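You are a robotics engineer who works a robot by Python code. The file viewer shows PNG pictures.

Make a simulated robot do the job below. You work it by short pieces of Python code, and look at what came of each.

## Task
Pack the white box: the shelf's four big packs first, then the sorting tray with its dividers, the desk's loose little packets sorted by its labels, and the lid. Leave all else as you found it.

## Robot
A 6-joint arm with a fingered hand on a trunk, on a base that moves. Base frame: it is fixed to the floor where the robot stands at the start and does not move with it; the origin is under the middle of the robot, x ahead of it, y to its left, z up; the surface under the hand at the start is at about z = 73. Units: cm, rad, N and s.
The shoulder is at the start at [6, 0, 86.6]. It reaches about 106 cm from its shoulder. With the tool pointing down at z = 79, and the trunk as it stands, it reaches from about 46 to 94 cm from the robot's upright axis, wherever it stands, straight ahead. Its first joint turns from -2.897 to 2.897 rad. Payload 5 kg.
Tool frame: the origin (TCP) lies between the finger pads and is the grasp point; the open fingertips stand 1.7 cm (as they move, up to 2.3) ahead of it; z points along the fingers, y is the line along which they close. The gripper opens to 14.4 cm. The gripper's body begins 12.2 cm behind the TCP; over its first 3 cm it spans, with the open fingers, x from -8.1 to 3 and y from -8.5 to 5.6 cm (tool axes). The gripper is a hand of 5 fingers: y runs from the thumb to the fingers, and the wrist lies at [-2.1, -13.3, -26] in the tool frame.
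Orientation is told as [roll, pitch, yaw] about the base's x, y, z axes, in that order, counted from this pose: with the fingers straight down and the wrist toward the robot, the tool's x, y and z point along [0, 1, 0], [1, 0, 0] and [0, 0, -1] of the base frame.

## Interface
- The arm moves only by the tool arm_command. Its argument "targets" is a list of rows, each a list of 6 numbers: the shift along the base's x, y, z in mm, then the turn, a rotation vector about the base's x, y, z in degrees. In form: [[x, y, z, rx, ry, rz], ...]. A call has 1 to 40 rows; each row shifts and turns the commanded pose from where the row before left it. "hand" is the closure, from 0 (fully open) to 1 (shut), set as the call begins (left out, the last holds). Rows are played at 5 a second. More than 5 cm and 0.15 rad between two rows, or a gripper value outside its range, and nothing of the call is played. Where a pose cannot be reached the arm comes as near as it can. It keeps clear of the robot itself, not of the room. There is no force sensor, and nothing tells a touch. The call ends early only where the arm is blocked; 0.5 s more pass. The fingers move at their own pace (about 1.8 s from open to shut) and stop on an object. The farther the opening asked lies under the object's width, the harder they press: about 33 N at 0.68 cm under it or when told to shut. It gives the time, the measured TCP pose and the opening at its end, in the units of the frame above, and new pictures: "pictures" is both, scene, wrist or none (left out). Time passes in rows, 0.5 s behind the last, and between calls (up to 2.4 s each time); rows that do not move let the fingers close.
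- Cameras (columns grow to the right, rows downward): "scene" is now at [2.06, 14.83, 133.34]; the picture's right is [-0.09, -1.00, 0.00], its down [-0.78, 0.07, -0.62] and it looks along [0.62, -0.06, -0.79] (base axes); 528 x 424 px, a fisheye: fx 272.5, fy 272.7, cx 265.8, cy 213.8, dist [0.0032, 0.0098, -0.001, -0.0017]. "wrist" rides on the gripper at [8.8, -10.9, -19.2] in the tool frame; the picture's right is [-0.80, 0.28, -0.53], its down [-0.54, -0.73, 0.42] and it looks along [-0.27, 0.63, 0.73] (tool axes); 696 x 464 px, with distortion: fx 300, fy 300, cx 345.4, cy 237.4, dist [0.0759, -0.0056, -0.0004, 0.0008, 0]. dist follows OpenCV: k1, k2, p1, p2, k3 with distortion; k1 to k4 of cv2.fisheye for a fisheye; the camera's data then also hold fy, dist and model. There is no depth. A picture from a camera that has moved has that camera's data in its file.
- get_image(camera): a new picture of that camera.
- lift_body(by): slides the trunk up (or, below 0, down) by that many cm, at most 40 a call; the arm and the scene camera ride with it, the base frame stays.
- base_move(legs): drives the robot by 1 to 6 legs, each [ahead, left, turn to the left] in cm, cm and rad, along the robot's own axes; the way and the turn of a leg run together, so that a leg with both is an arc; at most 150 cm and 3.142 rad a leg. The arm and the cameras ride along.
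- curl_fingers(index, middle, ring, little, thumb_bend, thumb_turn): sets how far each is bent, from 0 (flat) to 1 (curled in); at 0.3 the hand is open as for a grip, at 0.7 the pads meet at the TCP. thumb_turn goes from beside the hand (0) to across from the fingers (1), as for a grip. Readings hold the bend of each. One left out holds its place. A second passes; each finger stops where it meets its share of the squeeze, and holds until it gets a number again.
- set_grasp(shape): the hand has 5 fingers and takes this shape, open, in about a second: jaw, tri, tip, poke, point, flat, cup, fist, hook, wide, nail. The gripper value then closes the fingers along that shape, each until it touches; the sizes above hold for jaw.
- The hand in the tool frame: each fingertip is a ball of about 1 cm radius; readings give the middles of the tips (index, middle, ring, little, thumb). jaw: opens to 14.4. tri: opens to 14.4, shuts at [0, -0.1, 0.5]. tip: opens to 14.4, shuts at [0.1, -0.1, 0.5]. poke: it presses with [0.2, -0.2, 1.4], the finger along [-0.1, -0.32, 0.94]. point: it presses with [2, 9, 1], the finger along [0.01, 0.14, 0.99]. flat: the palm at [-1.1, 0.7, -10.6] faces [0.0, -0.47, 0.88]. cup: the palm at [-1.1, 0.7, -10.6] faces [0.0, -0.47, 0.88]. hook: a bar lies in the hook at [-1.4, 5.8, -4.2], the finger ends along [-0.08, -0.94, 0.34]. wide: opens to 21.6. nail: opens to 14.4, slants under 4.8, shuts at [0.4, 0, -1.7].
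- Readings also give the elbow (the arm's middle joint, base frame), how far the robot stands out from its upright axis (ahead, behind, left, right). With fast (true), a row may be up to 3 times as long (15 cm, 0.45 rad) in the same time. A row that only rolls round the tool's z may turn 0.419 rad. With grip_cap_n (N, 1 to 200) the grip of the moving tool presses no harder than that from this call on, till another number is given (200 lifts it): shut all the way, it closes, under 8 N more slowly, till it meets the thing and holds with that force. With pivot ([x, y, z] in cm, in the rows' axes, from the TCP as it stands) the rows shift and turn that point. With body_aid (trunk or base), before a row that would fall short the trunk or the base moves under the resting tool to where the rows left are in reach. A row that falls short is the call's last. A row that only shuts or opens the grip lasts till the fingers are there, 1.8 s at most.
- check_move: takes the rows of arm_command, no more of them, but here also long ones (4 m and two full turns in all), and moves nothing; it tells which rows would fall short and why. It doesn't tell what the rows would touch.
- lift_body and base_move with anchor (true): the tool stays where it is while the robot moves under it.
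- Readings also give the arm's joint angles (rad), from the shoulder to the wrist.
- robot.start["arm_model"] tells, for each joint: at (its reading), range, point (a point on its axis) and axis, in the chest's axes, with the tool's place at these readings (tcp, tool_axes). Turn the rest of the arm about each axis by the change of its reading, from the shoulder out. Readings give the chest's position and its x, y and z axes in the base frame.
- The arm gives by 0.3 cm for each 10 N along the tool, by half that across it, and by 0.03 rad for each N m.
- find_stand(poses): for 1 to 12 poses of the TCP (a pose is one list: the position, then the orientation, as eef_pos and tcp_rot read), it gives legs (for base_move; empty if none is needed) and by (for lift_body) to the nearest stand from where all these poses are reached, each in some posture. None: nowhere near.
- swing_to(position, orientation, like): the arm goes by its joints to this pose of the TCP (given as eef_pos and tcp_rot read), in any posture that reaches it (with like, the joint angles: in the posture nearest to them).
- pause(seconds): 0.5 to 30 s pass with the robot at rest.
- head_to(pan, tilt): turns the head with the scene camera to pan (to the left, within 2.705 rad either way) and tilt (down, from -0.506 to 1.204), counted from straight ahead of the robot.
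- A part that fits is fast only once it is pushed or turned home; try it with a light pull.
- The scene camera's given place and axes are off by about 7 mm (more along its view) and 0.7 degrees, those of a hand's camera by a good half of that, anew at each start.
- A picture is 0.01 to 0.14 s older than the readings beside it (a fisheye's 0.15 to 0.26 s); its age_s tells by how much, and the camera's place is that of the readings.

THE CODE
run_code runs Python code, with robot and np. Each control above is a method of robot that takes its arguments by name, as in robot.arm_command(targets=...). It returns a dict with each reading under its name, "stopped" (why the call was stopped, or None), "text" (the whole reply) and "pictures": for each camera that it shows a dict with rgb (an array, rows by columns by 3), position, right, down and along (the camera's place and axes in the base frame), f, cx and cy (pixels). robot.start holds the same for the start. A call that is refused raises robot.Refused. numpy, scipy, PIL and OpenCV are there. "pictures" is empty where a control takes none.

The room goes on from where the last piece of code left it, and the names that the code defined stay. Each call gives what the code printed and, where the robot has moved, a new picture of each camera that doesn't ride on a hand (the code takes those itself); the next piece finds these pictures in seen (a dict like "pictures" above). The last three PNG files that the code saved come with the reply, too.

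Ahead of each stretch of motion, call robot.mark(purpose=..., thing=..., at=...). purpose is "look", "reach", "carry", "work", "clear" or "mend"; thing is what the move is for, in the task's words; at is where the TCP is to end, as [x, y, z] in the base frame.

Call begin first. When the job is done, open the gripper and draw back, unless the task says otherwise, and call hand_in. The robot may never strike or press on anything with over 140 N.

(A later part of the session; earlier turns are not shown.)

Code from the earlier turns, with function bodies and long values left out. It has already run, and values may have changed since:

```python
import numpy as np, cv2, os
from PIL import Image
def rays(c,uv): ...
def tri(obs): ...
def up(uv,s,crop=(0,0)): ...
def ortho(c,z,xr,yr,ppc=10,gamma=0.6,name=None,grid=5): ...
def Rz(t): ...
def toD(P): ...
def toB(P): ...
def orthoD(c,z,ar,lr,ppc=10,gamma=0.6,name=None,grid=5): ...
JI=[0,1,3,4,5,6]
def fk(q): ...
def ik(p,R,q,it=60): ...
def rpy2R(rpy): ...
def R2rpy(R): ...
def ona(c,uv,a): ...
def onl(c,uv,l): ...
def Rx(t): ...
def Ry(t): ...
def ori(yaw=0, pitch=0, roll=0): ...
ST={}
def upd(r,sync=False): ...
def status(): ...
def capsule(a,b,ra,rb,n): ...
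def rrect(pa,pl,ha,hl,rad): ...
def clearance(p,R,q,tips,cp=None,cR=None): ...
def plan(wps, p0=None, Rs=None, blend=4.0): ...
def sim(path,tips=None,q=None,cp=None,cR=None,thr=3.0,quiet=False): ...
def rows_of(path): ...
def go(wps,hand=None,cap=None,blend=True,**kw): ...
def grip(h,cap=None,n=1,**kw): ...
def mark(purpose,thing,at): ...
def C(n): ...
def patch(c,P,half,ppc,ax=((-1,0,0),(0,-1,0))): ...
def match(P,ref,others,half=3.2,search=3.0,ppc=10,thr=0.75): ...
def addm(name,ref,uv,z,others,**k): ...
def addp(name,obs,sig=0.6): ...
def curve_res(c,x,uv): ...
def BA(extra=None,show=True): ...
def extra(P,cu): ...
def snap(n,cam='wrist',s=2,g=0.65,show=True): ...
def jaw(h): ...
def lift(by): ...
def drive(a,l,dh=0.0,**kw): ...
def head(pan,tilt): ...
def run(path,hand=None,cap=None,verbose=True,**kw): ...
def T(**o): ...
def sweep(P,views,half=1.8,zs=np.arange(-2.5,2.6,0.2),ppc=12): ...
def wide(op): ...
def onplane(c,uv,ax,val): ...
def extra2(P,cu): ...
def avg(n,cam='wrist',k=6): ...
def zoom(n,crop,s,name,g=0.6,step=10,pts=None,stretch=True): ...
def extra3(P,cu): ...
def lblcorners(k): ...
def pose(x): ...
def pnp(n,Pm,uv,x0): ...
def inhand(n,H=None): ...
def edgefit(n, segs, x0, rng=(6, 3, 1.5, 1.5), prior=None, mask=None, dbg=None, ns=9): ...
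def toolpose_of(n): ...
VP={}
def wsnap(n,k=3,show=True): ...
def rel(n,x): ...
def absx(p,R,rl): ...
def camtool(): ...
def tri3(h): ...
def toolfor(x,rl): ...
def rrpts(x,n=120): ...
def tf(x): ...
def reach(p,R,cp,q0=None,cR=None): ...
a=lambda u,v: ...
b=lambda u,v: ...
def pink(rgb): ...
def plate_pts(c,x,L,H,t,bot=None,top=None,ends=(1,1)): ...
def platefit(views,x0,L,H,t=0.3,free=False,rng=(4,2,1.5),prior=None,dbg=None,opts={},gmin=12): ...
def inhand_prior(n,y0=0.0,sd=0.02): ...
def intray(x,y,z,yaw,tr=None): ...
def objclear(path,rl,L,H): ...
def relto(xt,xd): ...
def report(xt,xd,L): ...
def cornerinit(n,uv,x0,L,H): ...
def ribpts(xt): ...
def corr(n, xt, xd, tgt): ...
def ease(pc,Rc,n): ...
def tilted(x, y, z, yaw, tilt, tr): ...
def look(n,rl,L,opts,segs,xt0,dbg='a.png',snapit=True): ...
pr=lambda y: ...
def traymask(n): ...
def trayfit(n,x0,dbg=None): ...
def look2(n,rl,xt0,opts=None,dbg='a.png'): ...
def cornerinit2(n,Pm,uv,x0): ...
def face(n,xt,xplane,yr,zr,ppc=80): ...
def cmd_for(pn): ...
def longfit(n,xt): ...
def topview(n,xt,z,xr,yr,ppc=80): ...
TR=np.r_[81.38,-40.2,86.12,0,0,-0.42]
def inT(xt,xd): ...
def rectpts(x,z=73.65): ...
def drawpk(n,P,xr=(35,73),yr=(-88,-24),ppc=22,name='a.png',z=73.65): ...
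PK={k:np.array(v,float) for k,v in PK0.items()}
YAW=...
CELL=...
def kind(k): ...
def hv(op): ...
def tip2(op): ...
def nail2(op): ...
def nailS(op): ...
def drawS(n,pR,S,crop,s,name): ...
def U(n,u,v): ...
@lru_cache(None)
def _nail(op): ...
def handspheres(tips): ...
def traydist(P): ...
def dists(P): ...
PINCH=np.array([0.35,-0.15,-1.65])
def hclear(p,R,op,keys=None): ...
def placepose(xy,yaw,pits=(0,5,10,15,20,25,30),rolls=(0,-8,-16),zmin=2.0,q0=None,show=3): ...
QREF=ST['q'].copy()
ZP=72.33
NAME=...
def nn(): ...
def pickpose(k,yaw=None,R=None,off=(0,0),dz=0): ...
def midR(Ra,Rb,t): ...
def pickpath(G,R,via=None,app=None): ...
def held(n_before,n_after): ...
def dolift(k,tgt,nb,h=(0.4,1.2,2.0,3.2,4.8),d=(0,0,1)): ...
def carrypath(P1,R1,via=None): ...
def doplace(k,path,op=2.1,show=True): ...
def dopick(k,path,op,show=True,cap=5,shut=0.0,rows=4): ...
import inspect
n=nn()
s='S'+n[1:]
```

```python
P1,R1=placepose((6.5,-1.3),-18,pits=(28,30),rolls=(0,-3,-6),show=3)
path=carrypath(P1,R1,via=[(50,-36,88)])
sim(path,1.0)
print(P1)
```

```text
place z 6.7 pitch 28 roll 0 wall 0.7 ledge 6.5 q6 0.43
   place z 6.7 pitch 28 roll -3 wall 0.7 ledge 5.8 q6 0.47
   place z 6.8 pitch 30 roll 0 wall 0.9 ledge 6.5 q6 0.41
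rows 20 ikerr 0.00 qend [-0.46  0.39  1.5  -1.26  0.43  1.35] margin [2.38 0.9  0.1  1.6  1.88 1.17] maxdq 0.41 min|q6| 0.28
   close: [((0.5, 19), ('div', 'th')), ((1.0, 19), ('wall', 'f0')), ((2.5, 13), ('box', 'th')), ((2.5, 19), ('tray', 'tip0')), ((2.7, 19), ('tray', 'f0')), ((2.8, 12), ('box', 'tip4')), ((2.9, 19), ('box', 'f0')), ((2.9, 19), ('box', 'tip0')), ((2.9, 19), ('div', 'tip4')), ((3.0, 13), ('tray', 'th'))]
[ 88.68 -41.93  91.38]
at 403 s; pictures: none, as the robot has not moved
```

```python
def qtrace(path,q=None):
    q=ST['q'].copy() if q is None else q
    for i,(p,R) in enumerate(path):
        q,e=ik(ST['cR'].T@(p-ST['cp']),ST['cR'].T@R,q); print(i,p.round(1),q[JI].round(2),round(e,2))
qtrace(path)
```

```text
0 [ 43.  -33.4  77.6] [-0.39 -0.28  2.39  0.53  0.98 -1.81] 0.0
1 [ 43.8 -33.7  78.9] [-0.37 -0.33  2.41  0.57  0.93 -1.73] 0.0
2 [ 45.  -34.1  80.6] [-0.37 -0.39  2.43  0.6   0.86 -1.62] 0.0
3 [ 46.1 -34.5  82.2] [-0.37 -0.44  2.44  0.62  0.77 -1.48] 0.0
4 [ 47.2 -35.   83.9] [-0.38 -0.49  2.45  0.61  0.68 -1.31] 0.0
5 [ 48.3 -35.4  85.6] [-0.41 -0.54  2.46  0.55  0.57 -1.09] 0.0
6 [ 49.7 -35.9  87.2] [-0.45 -0.56  2.46  0.43  0.47 -0.81] 0.0
7 [ 52.2 -36.6  88.9] [-0.47 -0.54  2.42  0.26  0.38 -0.51] 0.0
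8 [ 56.  -37.7  90.5] [-0.47 -0.46  2.35  0.06  0.31 -0.21] 0.0
9 [ 59.9 -38.8  92.1] [-0.47 -0.38  2.27 -0.25  0.28  0.18] 0.0
10 [ 63.8 -39.8  93.7] [-0.48 -0.29  2.18 -0.6   0.29  0.59] 0.0
11 [ 67.8 -40.6  94.7] [-0.48 -0.2   2.08 -0.84  0.31  0.86] 0.0
12 [ 71.9 -41.   94.9] [-0.47 -0.09  1.98 -0.97  0.33  1.02] 0.0
13 [ 75.9 -41.2  94.9] [-0.47  0.02  1.87 -1.06  0.36  1.11] 0.0
14 [ 80.  -41.5  94.9] [-0.47  0.13  1.75 -1.11  0.39  1.17] 0.0
15 [ 84.1 -41.7  94.9] [-0.47  0.24  1.61 -1.13  0.43  1.19] 0.0
16 [ 87.  -41.9  94.4] [-0.46  0.33  1.52 -1.15  0.46  1.21] 0.0
17 [ 88.2 -41.9  93.1] [-0.46  0.37  1.49 -1.19  0.45  1.27] 0.0
18 [ 88.5 -41.9  91.9] [-0.46  0.38  1.5  -1.24  0.44  1.32] 0.0
19 [ 88.7 -41.9  91.4] [-0.46  0.39  1.5  -1.26  0.43  1.35] 0.0
at 403 s; pictures: none, as the robot has not moved
```

```python
def carry2(P1,R1,vias,zc=None):
    # vias: list of (pos,R)
    zc=max(P1[2]+3.2,93.6) if zc is None else zc
    return plan([(v,R,4.5) for v,R in vias]+[((P1[0]-1,P1[1],zc),R1,4.2),(P1,R1,1.7)])
path=carry2(P1,R1,[((51,-36,88),ori(22,3,0)),((66,-40.5,95),ori(-15,12,0))])
sim(path,1.0); qtrace(path)
```

```text
rows 20 ikerr 0.00 qend [-0.46  0.39  1.5  -1.26  0.43  1.35] margin [2.32 1.07 0.17 1.6  1.88 1.17] maxdq 0.27 min|q6| 0.43
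   close: [((0.5, 19), ('div', 'th')), ((1.0, 19), ('wall', 'f0')), ((2.5, 19), ('tray', 'tip0')), ((2.7, 19), ('tray', 'f0')), ((2.9, 19), ('box', 'f0')), ((2.9, 19), ('box', 'tip0')), ((2.9, 19), ('div', 'tip4'))]
0 [ 43.  -33.4  77.7] [-0.39 -0.28  2.38  0.52  0.98 -1.78] 0.0
1 [ 44.1 -33.7  79.1] [-0.39 -0.31  2.37  0.5   0.93 -1.64] 0.0
2 [ 45.5 -34.2  80.9] [-0.4  -0.34  2.36  0.46  0.87 -1.45] 0.0
3 [ 46.9 -34.7  82.7] [-0.42 -0.37  2.34  0.39  0.81 -1.23] 0.0
4 [ 48.3 -35.1  84.5] [-0.45 -0.39  2.31  0.28  0.76 -0.98] 0.0
5 [ 49.7 -35.6  86.3] [-0.48 -0.4   2.27  0.13  0.73 -0.71] 0.0
6 [ 51.6 -36.2  88. ] [-0.5  -0.39  2.23 -0.02  0.71 -0.45] 0.0
7 [ 54.3 -37.   89.5] [-0.51 -0.35  2.17 -0.17  0.68 -0.21] 0.0
8 [ 57.3 -37.9  90.9] [-0.52 -0.3   2.11 -0.32  0.67  0.04] 0.0
9 [ 60.3 -38.8  92.3] [-0.53 -0.25  2.04 -0.49  0.68  0.28] 0.0
10 [ 63.3 -39.7  93.8] [-0.54 -0.18  1.97 -0.65  0.72  0.5 ] 0.0
11 [ 66.7 -40.4  94.7] [-0.54 -0.11  1.89 -0.76  0.74  0.66] 0.0
12 [ 70.6 -40.8  94.9] [-0.53 -0.03  1.82 -0.83  0.69  0.76] 0.0
13 [ 74.8 -41.1  94.8] [-0.51  0.06  1.75 -0.88  0.62  0.86] 0.0
14 [ 78.9 -41.4  94.7] [-0.49  0.15  1.68 -0.95  0.56  0.96] 0.0
15 [ 83.1 -41.6  94.7] [-0.48  0.24  1.59 -1.04  0.51  1.08] 0.0
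16 [ 86.5 -41.8  94.3] [-0.47  0.32  1.52 -1.12  0.47  1.18] 0.0
17 [ 88.1 -41.9  93.1] [-0.46  0.37  1.5  -1.19  0.45  1.27] 0.0
18 [ 88.5 -41.9  91.9] [-0.46  0.38  1.5  -1.24  0.44  1.32] 0.0
19 [ 88.7 -41.9  91.4] [-0.46  0.39  1.5  -1.26  0.43  1.35] 0.0
at 403 s; pictures: none, as the robot has not moved
```

```python
n1,n2=doplace('cocoa1',path,op=2.6)
status()
```

```text
over W128 [ 0.15  0.16 -0.03]
released W129
t 410.2 stopped None | cmd [ 87.18 -41.93  95.88] meas-cmd [ 0.09  0.09 -0.16] fk-cmd [0.18 0.03 0.06] rot err deg [-0.03  0.19  0.03]
  open 2.29 nail bend [0.72, 0.93, 0.95, 0.96, 0.48, 1.0] tips [[0.46, 2.32, -1.63], [-1.3, -0.51, -6.66], [-3.49, -0.95, -7.91], [-5.12, -1.07, -8.88], [0.24, -2.38, -1.8]]
  q [-0.468, 0.325, 0.0, 1.485, -1.103, 0.487, 1.154] chest [  2.76 -48.04  86.39] head 0.001
at 410 s; pictures: scene, place.png
```

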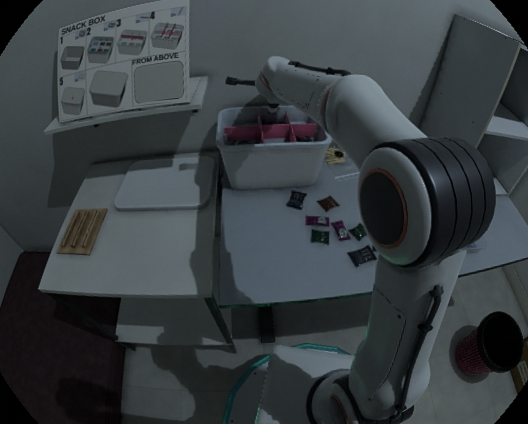

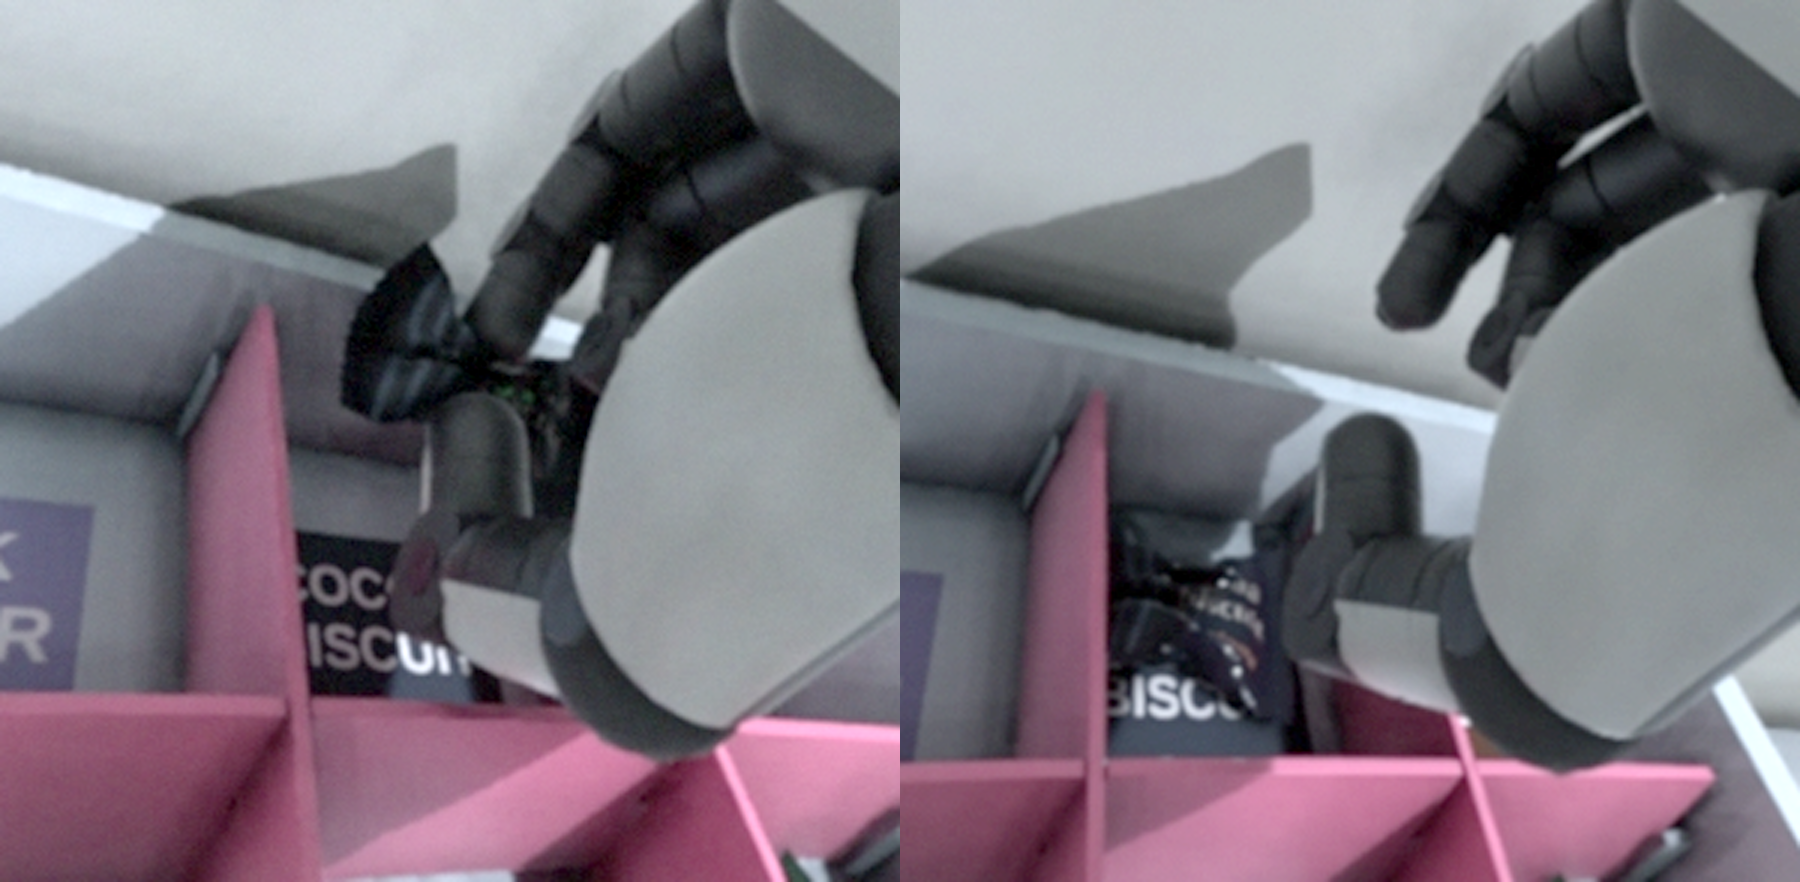

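```python
Image.fromarray(topview('W129',TR,0.8,(-1,12),(-8,6),50)).save('a.png')
DONE=['coconut1','coconut2','lime1','cocoa1']
k='cocoa3'; G,R=pickpose(k)
path=plan([((76,-45,96),ori(-12,14,0),4.5),((62,-51,93),ori(-2,4,0),4.5),(G+[0,0,5.5],R,4.2),(G+[0,0,1.3],R,2.0),(G,R,0.65)])
sim(path,5.0); print(G)
print(hclear(G,R,5.0,('tub1','box')))
```

```text
rows 19 ikerr 0.00 qend [ 0.33 -0.27  2.54  0.72  0.7  -1.7 ] margin [2.39 1.09 0.03 1.76 2.05 1.3 ] maxdq 0.27 min|q6| 0.49
   close: [((-0.1, 18), ('desk', 'tip0')), ((-0.0, 18), ('desk', 'tip4')), ((0.5, 18), ('desk', 'f0')), ((0.6, 18), ('desk', 'th')), ((1.7, 18), ('desk', 'f1')), ((2.2, 18), ('desk', 'f2')), ((2.5, 0), ('wall', 'f0'))]
[ 44.11 -61.39  72.33]
{'tub1': 11.25063404085282, 'box': 19.370721766774867}
at 410 s; pictures: a.png
```

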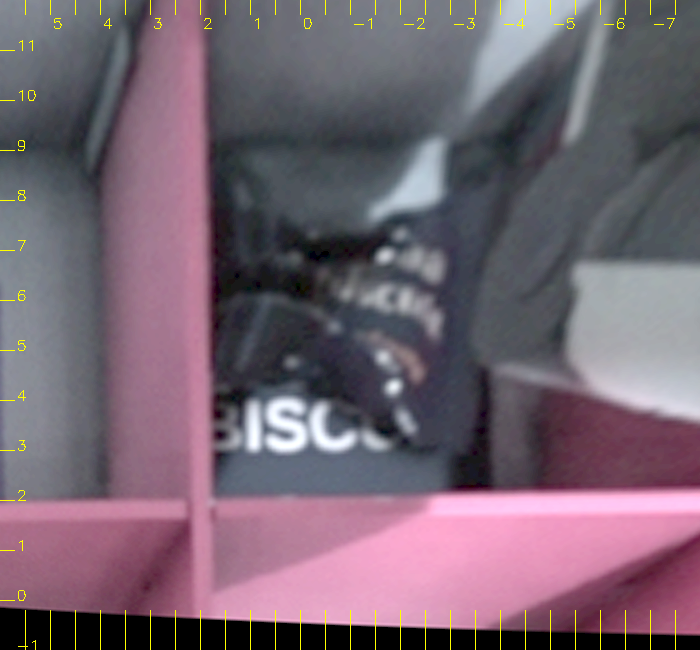

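```python
n1,n2=dopick(k,path,5.0,shut=1.6,rows=5)
```

```text
down W130 [ 0.06 -0.02  0.24] [ 0.12 -0.02  0.4 ] [[0.17, 3.41, -1.52], [0.1, -3.71, -1.61]]
shut W131 416.7 1.19 [ 0.24 -0.04 -0.14] [[0.5, 1.29, -1.7], [0.26, -2.03, -1.88]]
at 417 s; pictures: scene, pick.png
```

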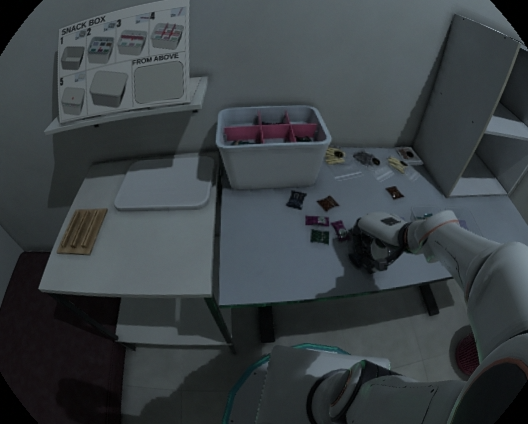

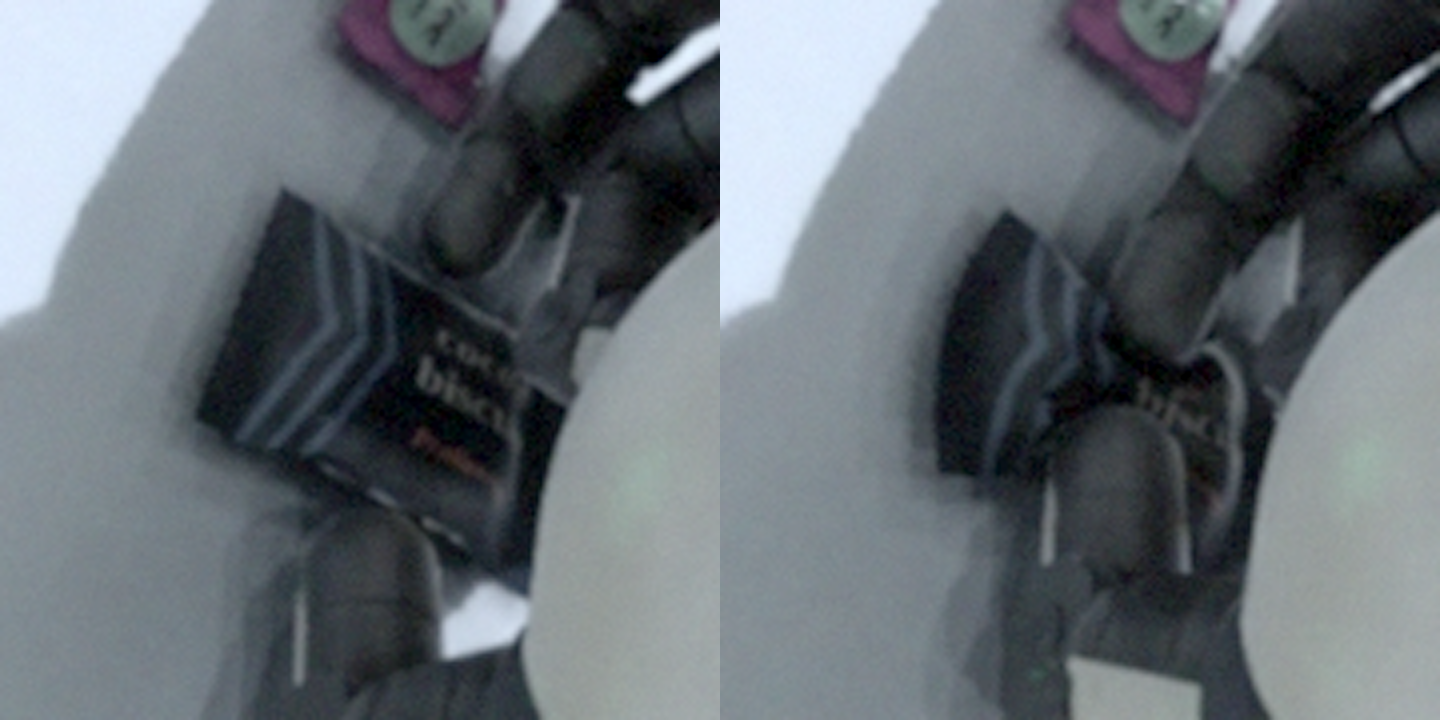

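```python
P1,R1=placepose((2.9,-1.3),-5,pits=(0,5,10),rolls=(0,-4,-8),show=3)
nl=dolift(k,P1,n2)
path=carry2(P1,R1,[((52,-54,87.5),ori(5,0,0)),((66,-45,94.5),ori(-3,0,0))])
sim(path,1.2)
```

```text
place z 5.4 pitch 0 roll 0 wall 1.5 ledge 9.9 q6 1.03
   place z 5.4 pitch 0 roll -4 wall 1.5 ledge 8.5 q6 1.05
   place z 5.4 pitch 0 roll -8 wall 1.5 ledge 7.1 q6 1.07
lifted W132 0.9 (np.float64(0.8992), 5000, 5393)
rows 16 ikerr 0.00 qend [-0.4   0.55  1.09 -0.43  1.03 -0.02] margin [2.46 1.07 0.09 2.33 1.77 1.47] maxdq 0.25 min|q6| 0.80
   close: [((0.2, 15), ('div', 'tip4')), ((0.4, 15), ('div', 'th')), ((1.7, 15), ('wall', 'f0')), ((2.0, 15), ('div', 'f2')), ((2.2, 15), ('tray', 'f0')), ((2.4, 15), ('box', 'f0')), ((2.4, 15), ('div', 'f1')), ((2.9, 8), ('box', 'tip0'))]
at 418 s; pictures: scene, lift.png
```

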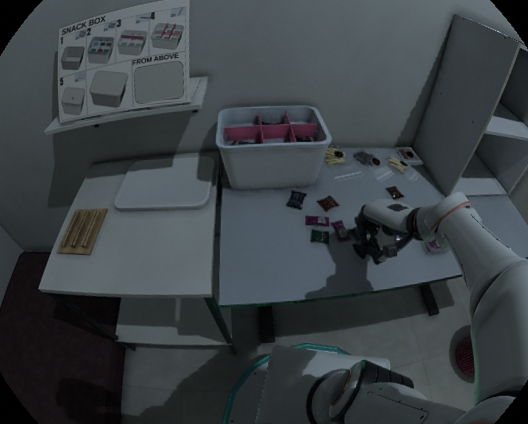

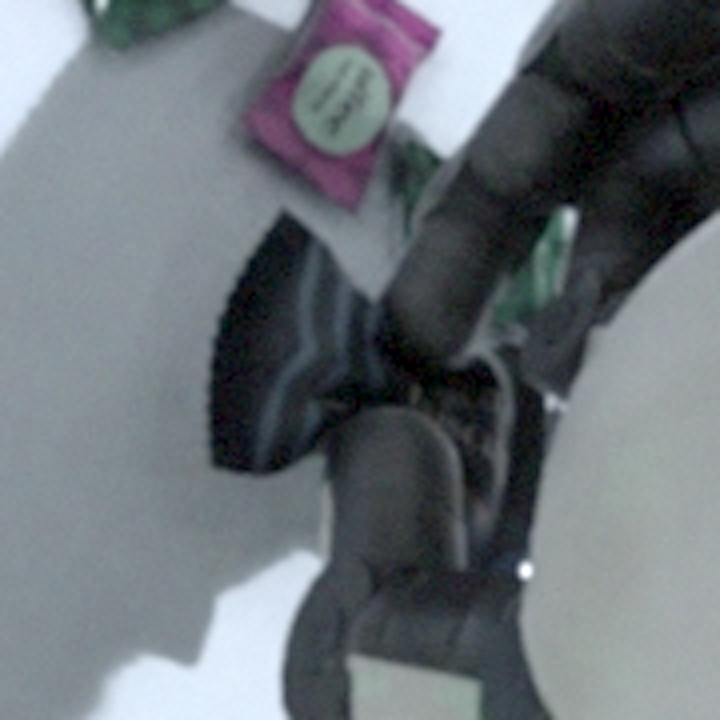

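```python
P1,R1=placepose((3.05,-1.3),-5,pits=(0,),rolls=(0,),show=1)
path=carry2(P1,R1,[((52,-54,87.5),ori(5,0,0)),((66,-45,94.8),ori(-3,0,0))])
sim(path,1.2)
n1,n2=doplace(k,path,op=2.5)
DONE.append(k)
Image.fromarray(topview(n2,TR,1.0,(-1,12),(-8,6),50)).save('a.png')
```

```text
place z 5.2 pitch 0 roll 0 wall 1.3 ledge 9.8 q6 1.02
rows 16 ikerr 0.00 qend [-0.4   0.55  1.08 -0.43  1.02 -0.02] margin [2.46 1.07 0.09 2.33 1.77 1.47] maxdq 0.25 min|q6| 0.80
   close: [((0.1, 15), ('div', 'tip4')), ((0.2, 15), ('div', 'th')), ((1.6, 15), ('wall', 'f0')), ((1.8, 15), ('div', 'f2')), ((2.0, 15), ('tray', 'f0')), ((2.2, 15), ('box', 'f0')), ((2.3, 15), ('div', 'f1')), ((2.9, 15), ('tray', 'f1'))]
over W133 [0.18 0.13 0.02]
released W134
at 424 s; pictures: scene, place.png, a.png
```

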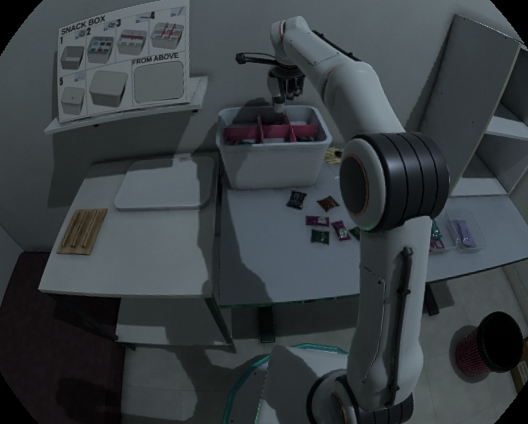

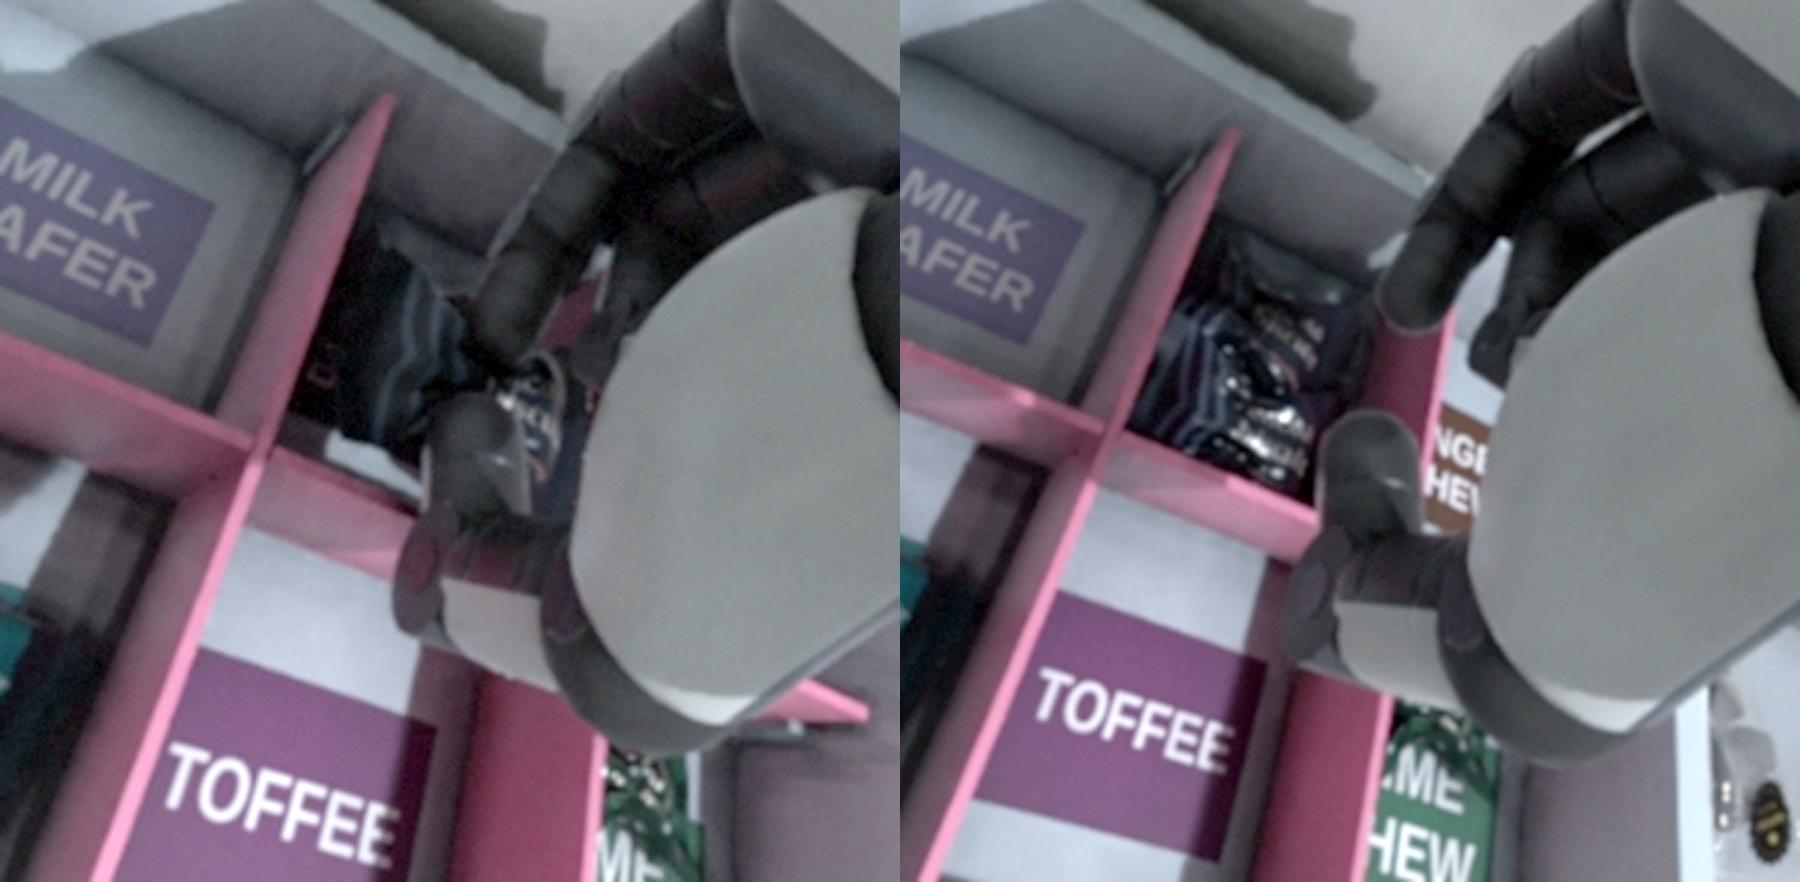

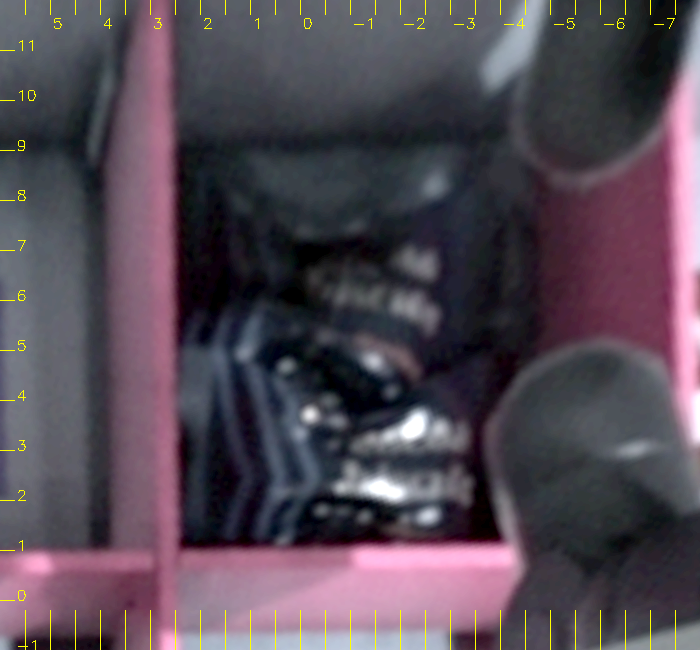

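```python
k='cocoa4'; G,R=pickpose(k)
path=plan([((74,-46,95),ori(-7,0,0),4.5),((62,-56,92),ori(-12,0,0),4.5),(G+[0,0,5.5],R,4.2),(G+[0,0,1.3],R,2.0),(G,R,0.65)])
sim(path,5.0); print(G)
print(hclear(G,R,5.0,('tub1','box')))
drawpk('W130',{kk:v for kk,v in PK.items() if kk not in DONE},xr=(38,70),yr=(-80,-42),ppc=25)
```

```text
rows 18 ikerr 0.00 qend [ 0.32 -0.23  2.5   0.49  0.34 -0.85] margin [2.46 1.14 0.07 2.38 1.74 2.16] maxdq 0.16 min|q6| 0.34
   close: [((-0.1, 17), ('desk', 'tip0')), ((-0.0, 17), ('desk', 'tip4')), ((0.5, 17), ('desk', 'f0')), ((0.6, 17), ('desk', 'th')), ((1.7, 17), ('desk', 'f1')), ((1.8, 5), ('box', 'tip0')), ((1.9, 5), ('box', 'f0')), ((2.1, 5), ('tray', 'tip0')), ((2.2, 17), ('desk', 'f2')), ((2.4, 5), ('tray', 'f0'))]
[ 46.1  -69.21  72.33]
{'tub1': 2.3918957985257787, 'box': 24.14652203891484}
at 424 s; pictures: a.png
```

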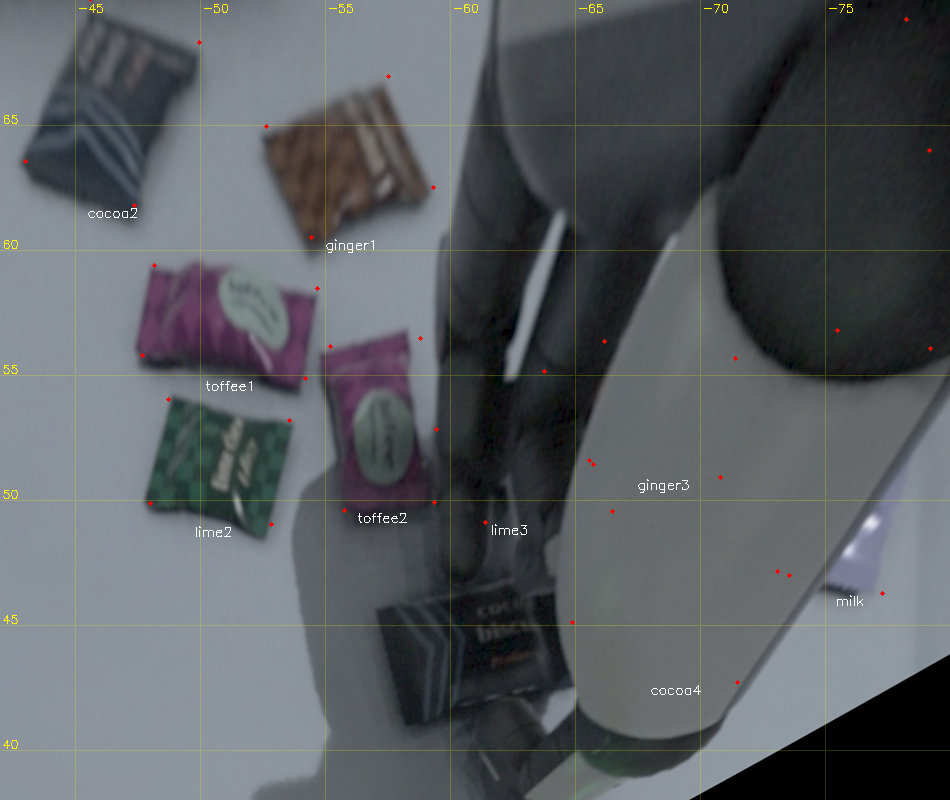

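```python
G,R=pickpose(k,yaw=-18,off=(-0.1,0.1))
path=plan([((74,-46,95.3),ori(-7,0,0),4.5),((63,-55,94),ori(-10,0,0),4.5),(G+[0,0,5.5],R,4.2),(G+[0,0,1.3],R,2.0),(G,R,0.65)])
sim(path,5.0)
n1,n2=dopick(k,path,5.0,shut=1.6,rows=5)
```

```text
rows 18 ikerr 0.00 qend [ 0.33 -0.23  2.49  0.55  0.36 -0.96] margin [2.46 1.14 0.07 2.31 1.74 2.05] maxdq 0.16 min|q6| 0.36
   close: [((-0.1, 17), ('desk', 'tip0')), ((-0.0, 17), ('desk', 'tip4')), ((0.5, 17), ('desk', 'f0')), ((0.6, 17), ('desk', 'th')), ((1.7, 17), ('desk', 'f1')), ((2.2, 17), ('desk', 'f2')), ((2.5, 16), ('tub1', 'f3'))]
down W135 [ 0.16 -0.    0.31] [ 0.01 -0.13  0.37] [[0.16, 3.54, -1.52], [0.26, -3.62, -1.61]]
shut W136 430.6 1.49 [ 0.07 -0.    0.01] [[0.38, 1.64, -1.69], [0.29, -1.69, -1.92]]
at 431 s; pictures: scene, pick.png
```

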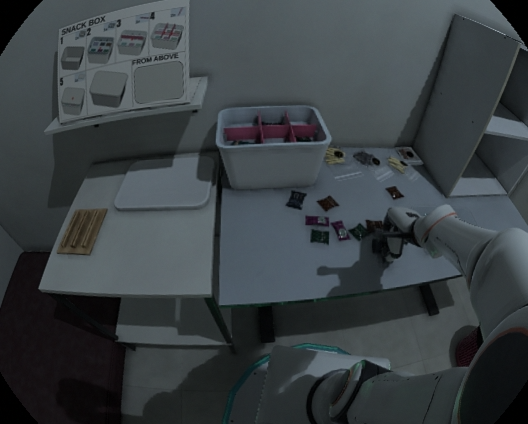

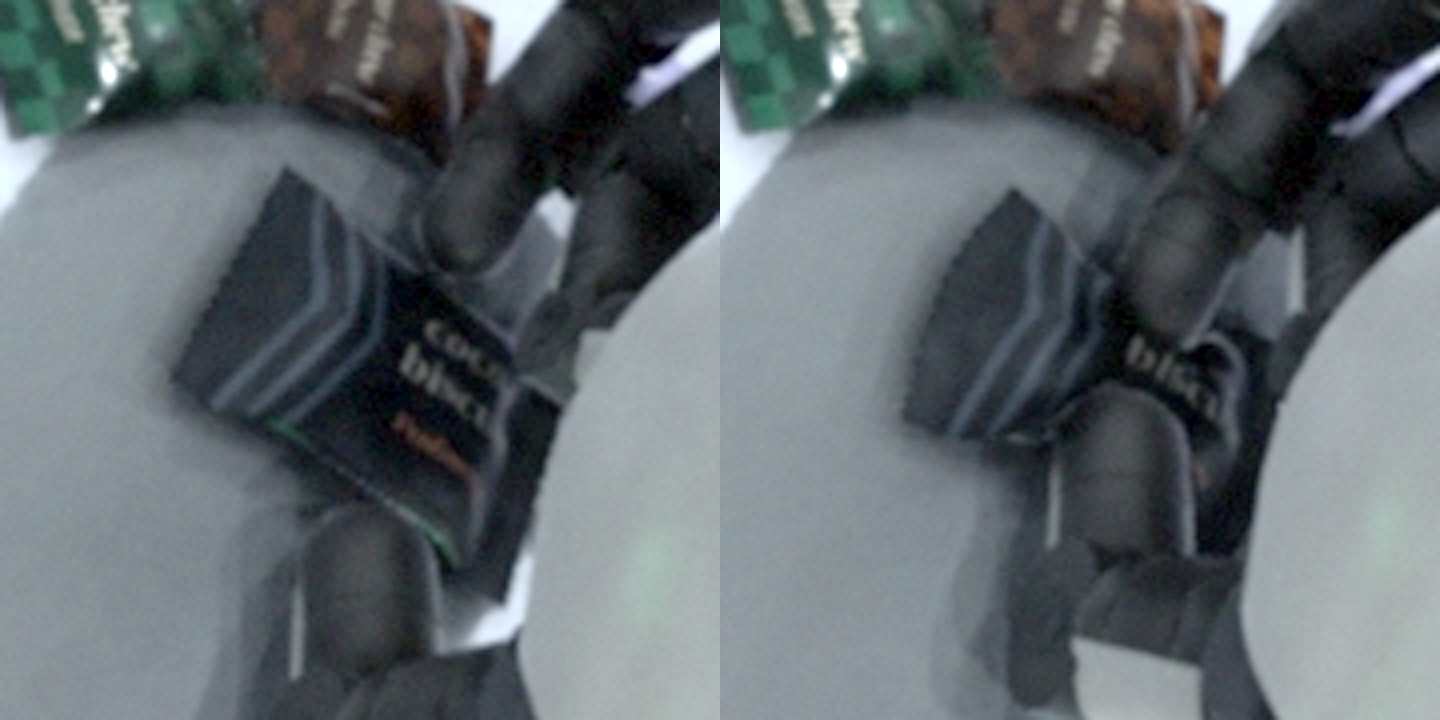

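```python
P1,R1=placepose((7.0,-1.3),-14,pits=(30,33,36),rolls=(0,-3,-6,-9),show=4)
nl=dolift(k,P1,n2)
path=carry2(P1,R1,[((53,-60,87.5),ori(-14,0,0)),((66,-47,95),ori(-14,10,-2))])
sim(path,1.2)
```

```text
place z 6.7 pitch 33 roll -6 wall 0.7 ledge 6.1 q6 0.41
   place z 6.8 pitch 33 roll -9 wall 0.7 ledge 5.7 q6 0.45
   place z 6.9 pitch 36 roll -9 wall 1.1 ledge 6.0 q6 0.46
   place z 6.9 pitch 36 roll -6 wall 1.1 ledge 6.4 q6 0.43
lifted W137 1.37 (np.float64(0.9080009222965183), 4337, 5537)
rows 18 ikerr 0.00 qend [-0.47  0.39  1.56 -1.72  0.41  1.68] margin [2.39 1.12 0.13 1.14 2.13 1.32] maxdq 0.23 min|q6| 0.41
   close: [((0.5, 17), ('div', 'th')), ((0.9, 17), ('wall', 'f0')), ((2.2, 17), ('tray', 'tip0')), ((2.6, 17), ('box', 'tip0')), ((2.7, 17), ('wall', 'f1')), ((2.8, 17), ('tray', 'f0')), ((2.9, 17), ('box', 'f0')), ((3.0, 11), ('box', 'th')), ((3.0, 17), ('div', 'tip4'))]
at 432 s; pictures: scene, lift.png
```

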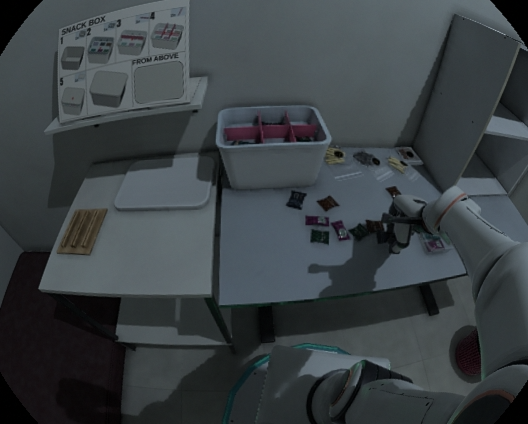

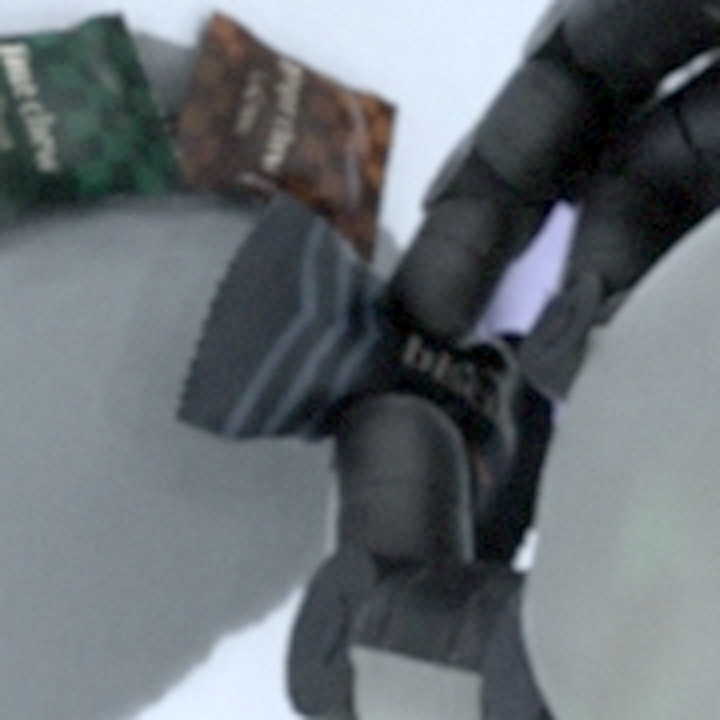

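```python
def inhand(n,uvs,z=-1.2):
    p,R=VP[n]; out=[]
    for uv in uvs:
        uv=(250+uv[0]/4,200+uv[1]/4)
        P=onplane(C(n),uv,p+R@np.array([0,0,z]),R[:,2]); out.append(R.T@(np.array(P).ravel()-p))
    return np.array(out)
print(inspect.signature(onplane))
for nm,uv in (('W137',[(280,197),(178,420)]),('W132',[(283,210),(212,462)])):
    q=inhand(nm,uv); d=q[0]-q[1]; print(q.round(2),'end dir',np.degrees(np.arctan2(d[0],d[1])).round(1),'mid',q.mean(0).round(2))
```

```text
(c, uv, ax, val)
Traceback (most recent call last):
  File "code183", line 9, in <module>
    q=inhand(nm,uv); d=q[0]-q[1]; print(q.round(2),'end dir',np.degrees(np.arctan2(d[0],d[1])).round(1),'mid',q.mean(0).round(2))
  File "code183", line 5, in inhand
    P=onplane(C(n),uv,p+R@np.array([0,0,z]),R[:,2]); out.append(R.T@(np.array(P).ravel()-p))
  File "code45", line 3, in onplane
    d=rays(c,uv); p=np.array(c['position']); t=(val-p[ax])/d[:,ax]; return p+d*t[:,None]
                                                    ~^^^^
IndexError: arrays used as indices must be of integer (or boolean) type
at 432 s; pictures: none, as the robot has not moved
```

```python
def inhand(n,uvs,z=-1.2):
    p,R=VP[n]; c=C(n); uv=np.array([(250+u[0]/4,200+u[1]/4) for u in uvs])
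    d=rays(c,uv)@R; o=R.T@(np.array(c['position'])-p); t=(z-o[2])/d[:,2]; return o+d*t[:,None]
for nm,uv in (('W137',[(280,197),(178,420)]),('W132',[(283,210),(212,462)]),('W135',[(287,168),(170,380)]),('W130',[(283,188),(195,418)])):
    q=inhand(nm,uv); d=q[0]-q[1]; print(nm,q.round(2).tolist(),'end dir',np.degrees(np.arctan2(d[0],d[1])).round(1),'mid',q.mean(0).round(2))
```

```text
W137 [[3.92, 1.73, -1.2], [3.97, -2.93, -1.2]] end dir -0.5 mid [ 3.94 -0.6  -1.2 ]
W132 [[3.84, 1.57, -1.2], [3.25, -3.24, -1.2]] end dir 7.0 mid [ 3.55 -0.83 -1.2 ]
W135 [[3.8, 2.61, -1.2], [4.15, -2.22, -1.2]] end dir -4.2 mid [ 3.97  0.2  -1.2 ]
W130 [[3.99, 2.19, -1.2], [3.76, -2.55, -1.2]] end dir 2.8 mid [ 3.87 -0.18 -1.2 ]
at 432 s; pictures: none, as the robot has not moved
```

```python
n1,n2=doplace(k,path,op=2.7)
DONE.append(k)
Image.fromarray(topview(n2,TR,2.0,(-1,12),(-8,6),50)).save('a.png')
```

```text
over W138 [ 0.01  0.1  -0.21]
released W139
at 439 s; pictures: scene, place.png, a.png
```

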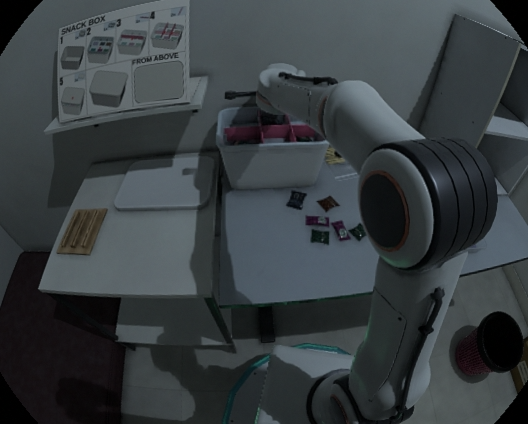

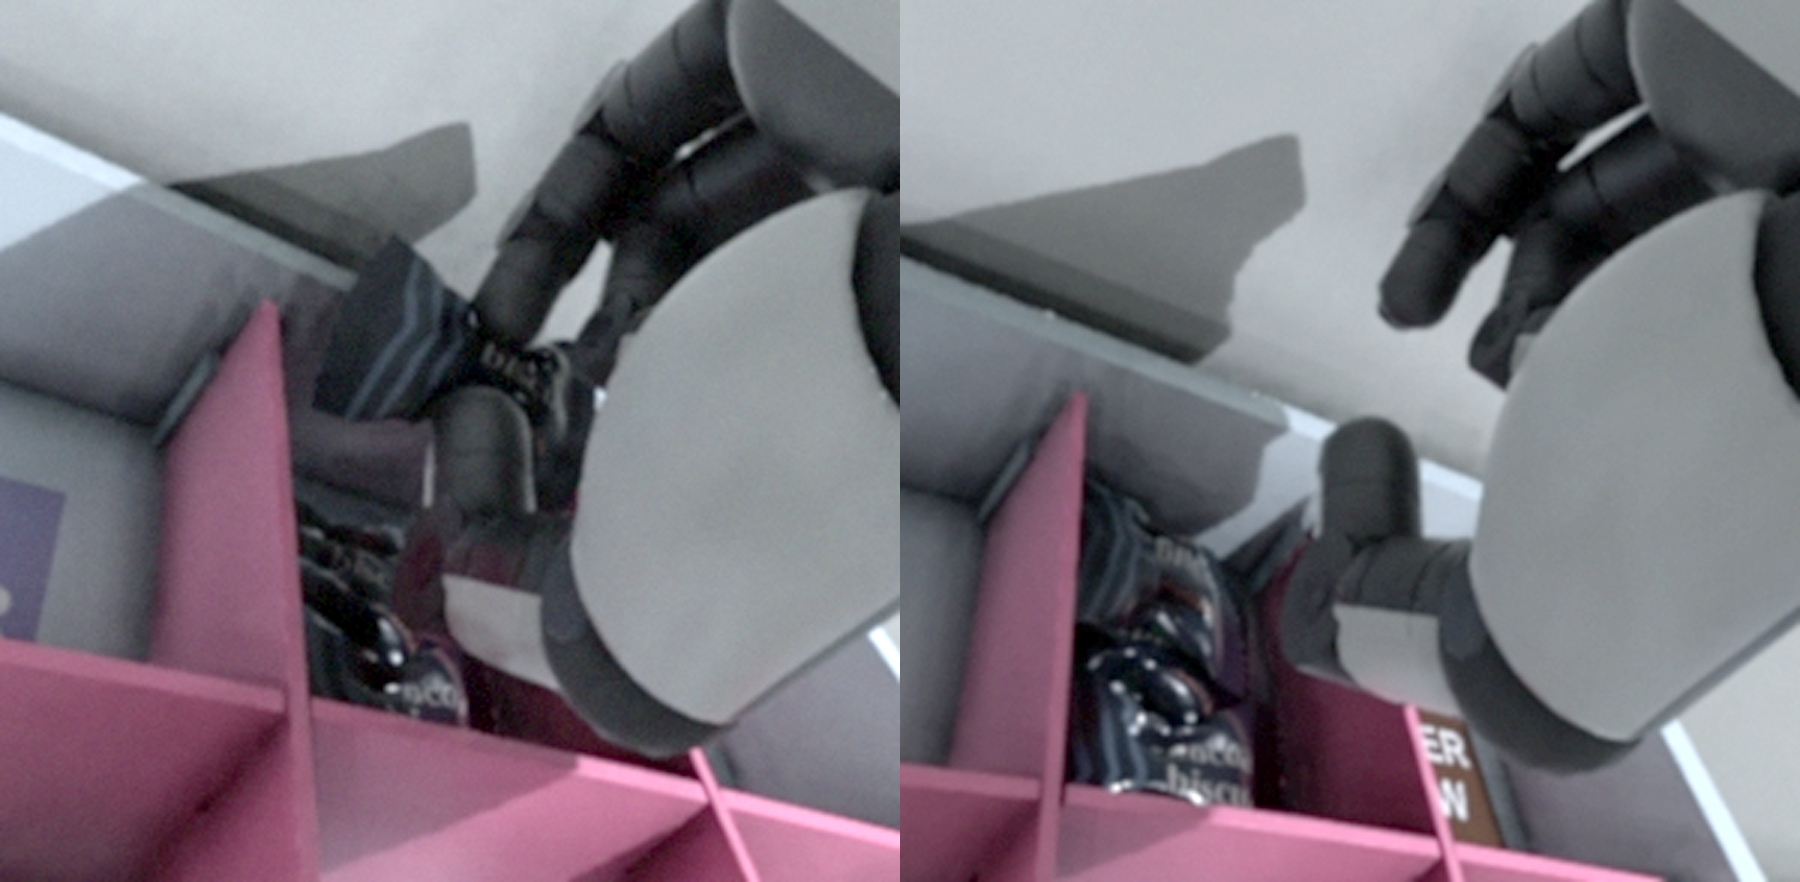

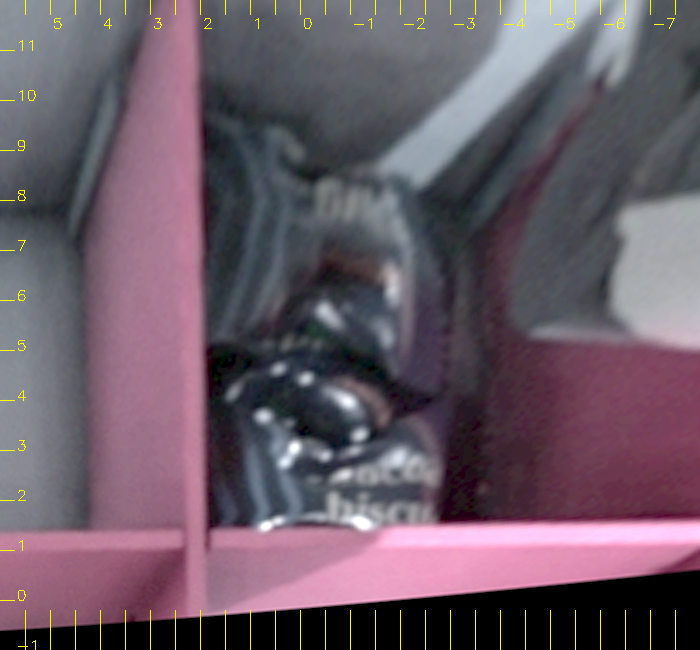

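```python
drawpk('W137',{kk:v for kk,v in PK.items() if kk not in DONE},xr=(42,70),yr=(-82,-44),ppc=25)
k='ginger3'; G,R=pickpose(k)
path=plan([((76,-46,96),ori(-13,18,-2),4.5),((65,-55,94.5),ori(-10,5,0),4.5),(G+[0,0,5.5],R,4.2),(G+[0,0,1.3],R,2.0),(G,R,0.65)])
sim(path,5.0); print(G)
print(hclear(G,R,5.0,('tub1','box')))
```

```text
rows 18 ikerr 0.00 qend [ 0.26 -0.02  2.29  0.66  0.43 -1.19] margin [2.38 1.31 0.28 1.37 2.11 1.56] maxdq 0.31 min|q6| 0.42
   close: [((-0.1, 17), ('desk', 'tip0')), ((-0.0, 17), ('desk', 'tip4')), ((0.5, 17), ('desk', 'f0')), ((0.6, 17), ('desk', 'th')), ((1.7, 17), ('desk', 'f1')), ((2.2, 17), ('desk', 'f2')), ((2.6, 0), ('wall', 'f0'))]
[ 53.65 -68.7   72.33]
{'tub1': 3.1373128097090532, 'box': 17.261729706094265}
at 439 s; pictures: a.png
```

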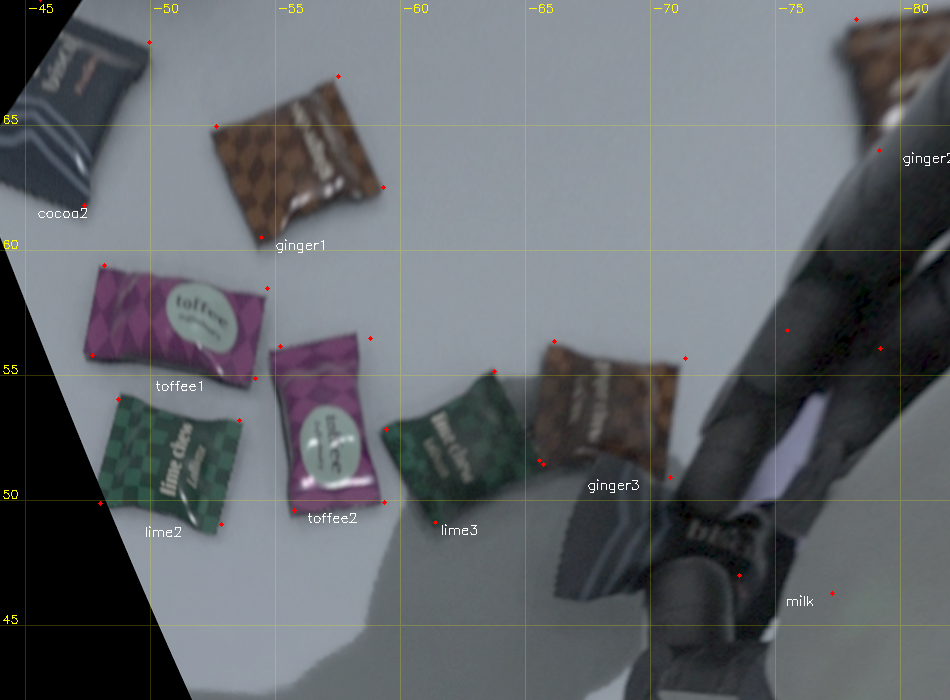

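```python
G,R=pickpose(k,off=(-0.15,0.15))
path=plan([((76,-46,96),ori(-13,18,-2),4.5),((65,-55,94.5),ori(-10,5,0),4.5),(G+[0,0,5.5],R,4.2),(G+[0,0,1.3],R,2.0),(G,R,0.65)])
n1,n2=dopick(k,path,5.0,shut=1.6,rows=5)
P1,R1=placepose((5.6,-9.6),-12,pits=(15,20,25,30),rolls=(0,-5,-10),show=3)
P1,R1=placepose((3.1,-9.4),-5,pits=(0,5,10),rolls=(0,-5,-10),show=3)
```

```text
down W140 [ 0.04 -0.19  0.27] [ 0.06 -0.16  0.41] [[0.19, 3.4, -1.51], [0.2, -3.56, -1.57]]
shut W141 445.4 1.09 [0.1  0.01 0.06] [[0.46, 1.16, -1.58], [0.24, -1.99, -1.84]]
   place z 6.3 pitch 20 roll -5 wall 0.6 ledge 14.5 q6 0.43
   place z 6.2 pitch 20 roll 0 wall 0.6 ledge 15.7 q6 0.40
   place z 6.4 pitch 20 roll -10 wall 0.6 ledge 13.3 q6 0.47
   place z 5.2 pitch 0 roll 0 wall 1.3 ledge 17.3 q6 1.00
   place z 5.2 pitch 0 roll -5 wall 1.3 ledge 15.6 q6 1.01
   place z 5.2 pitch 0 roll -10 wall 1.3 ledge 14.0 q6 1.02
at 446 s; pictures: scene, pick.png
```

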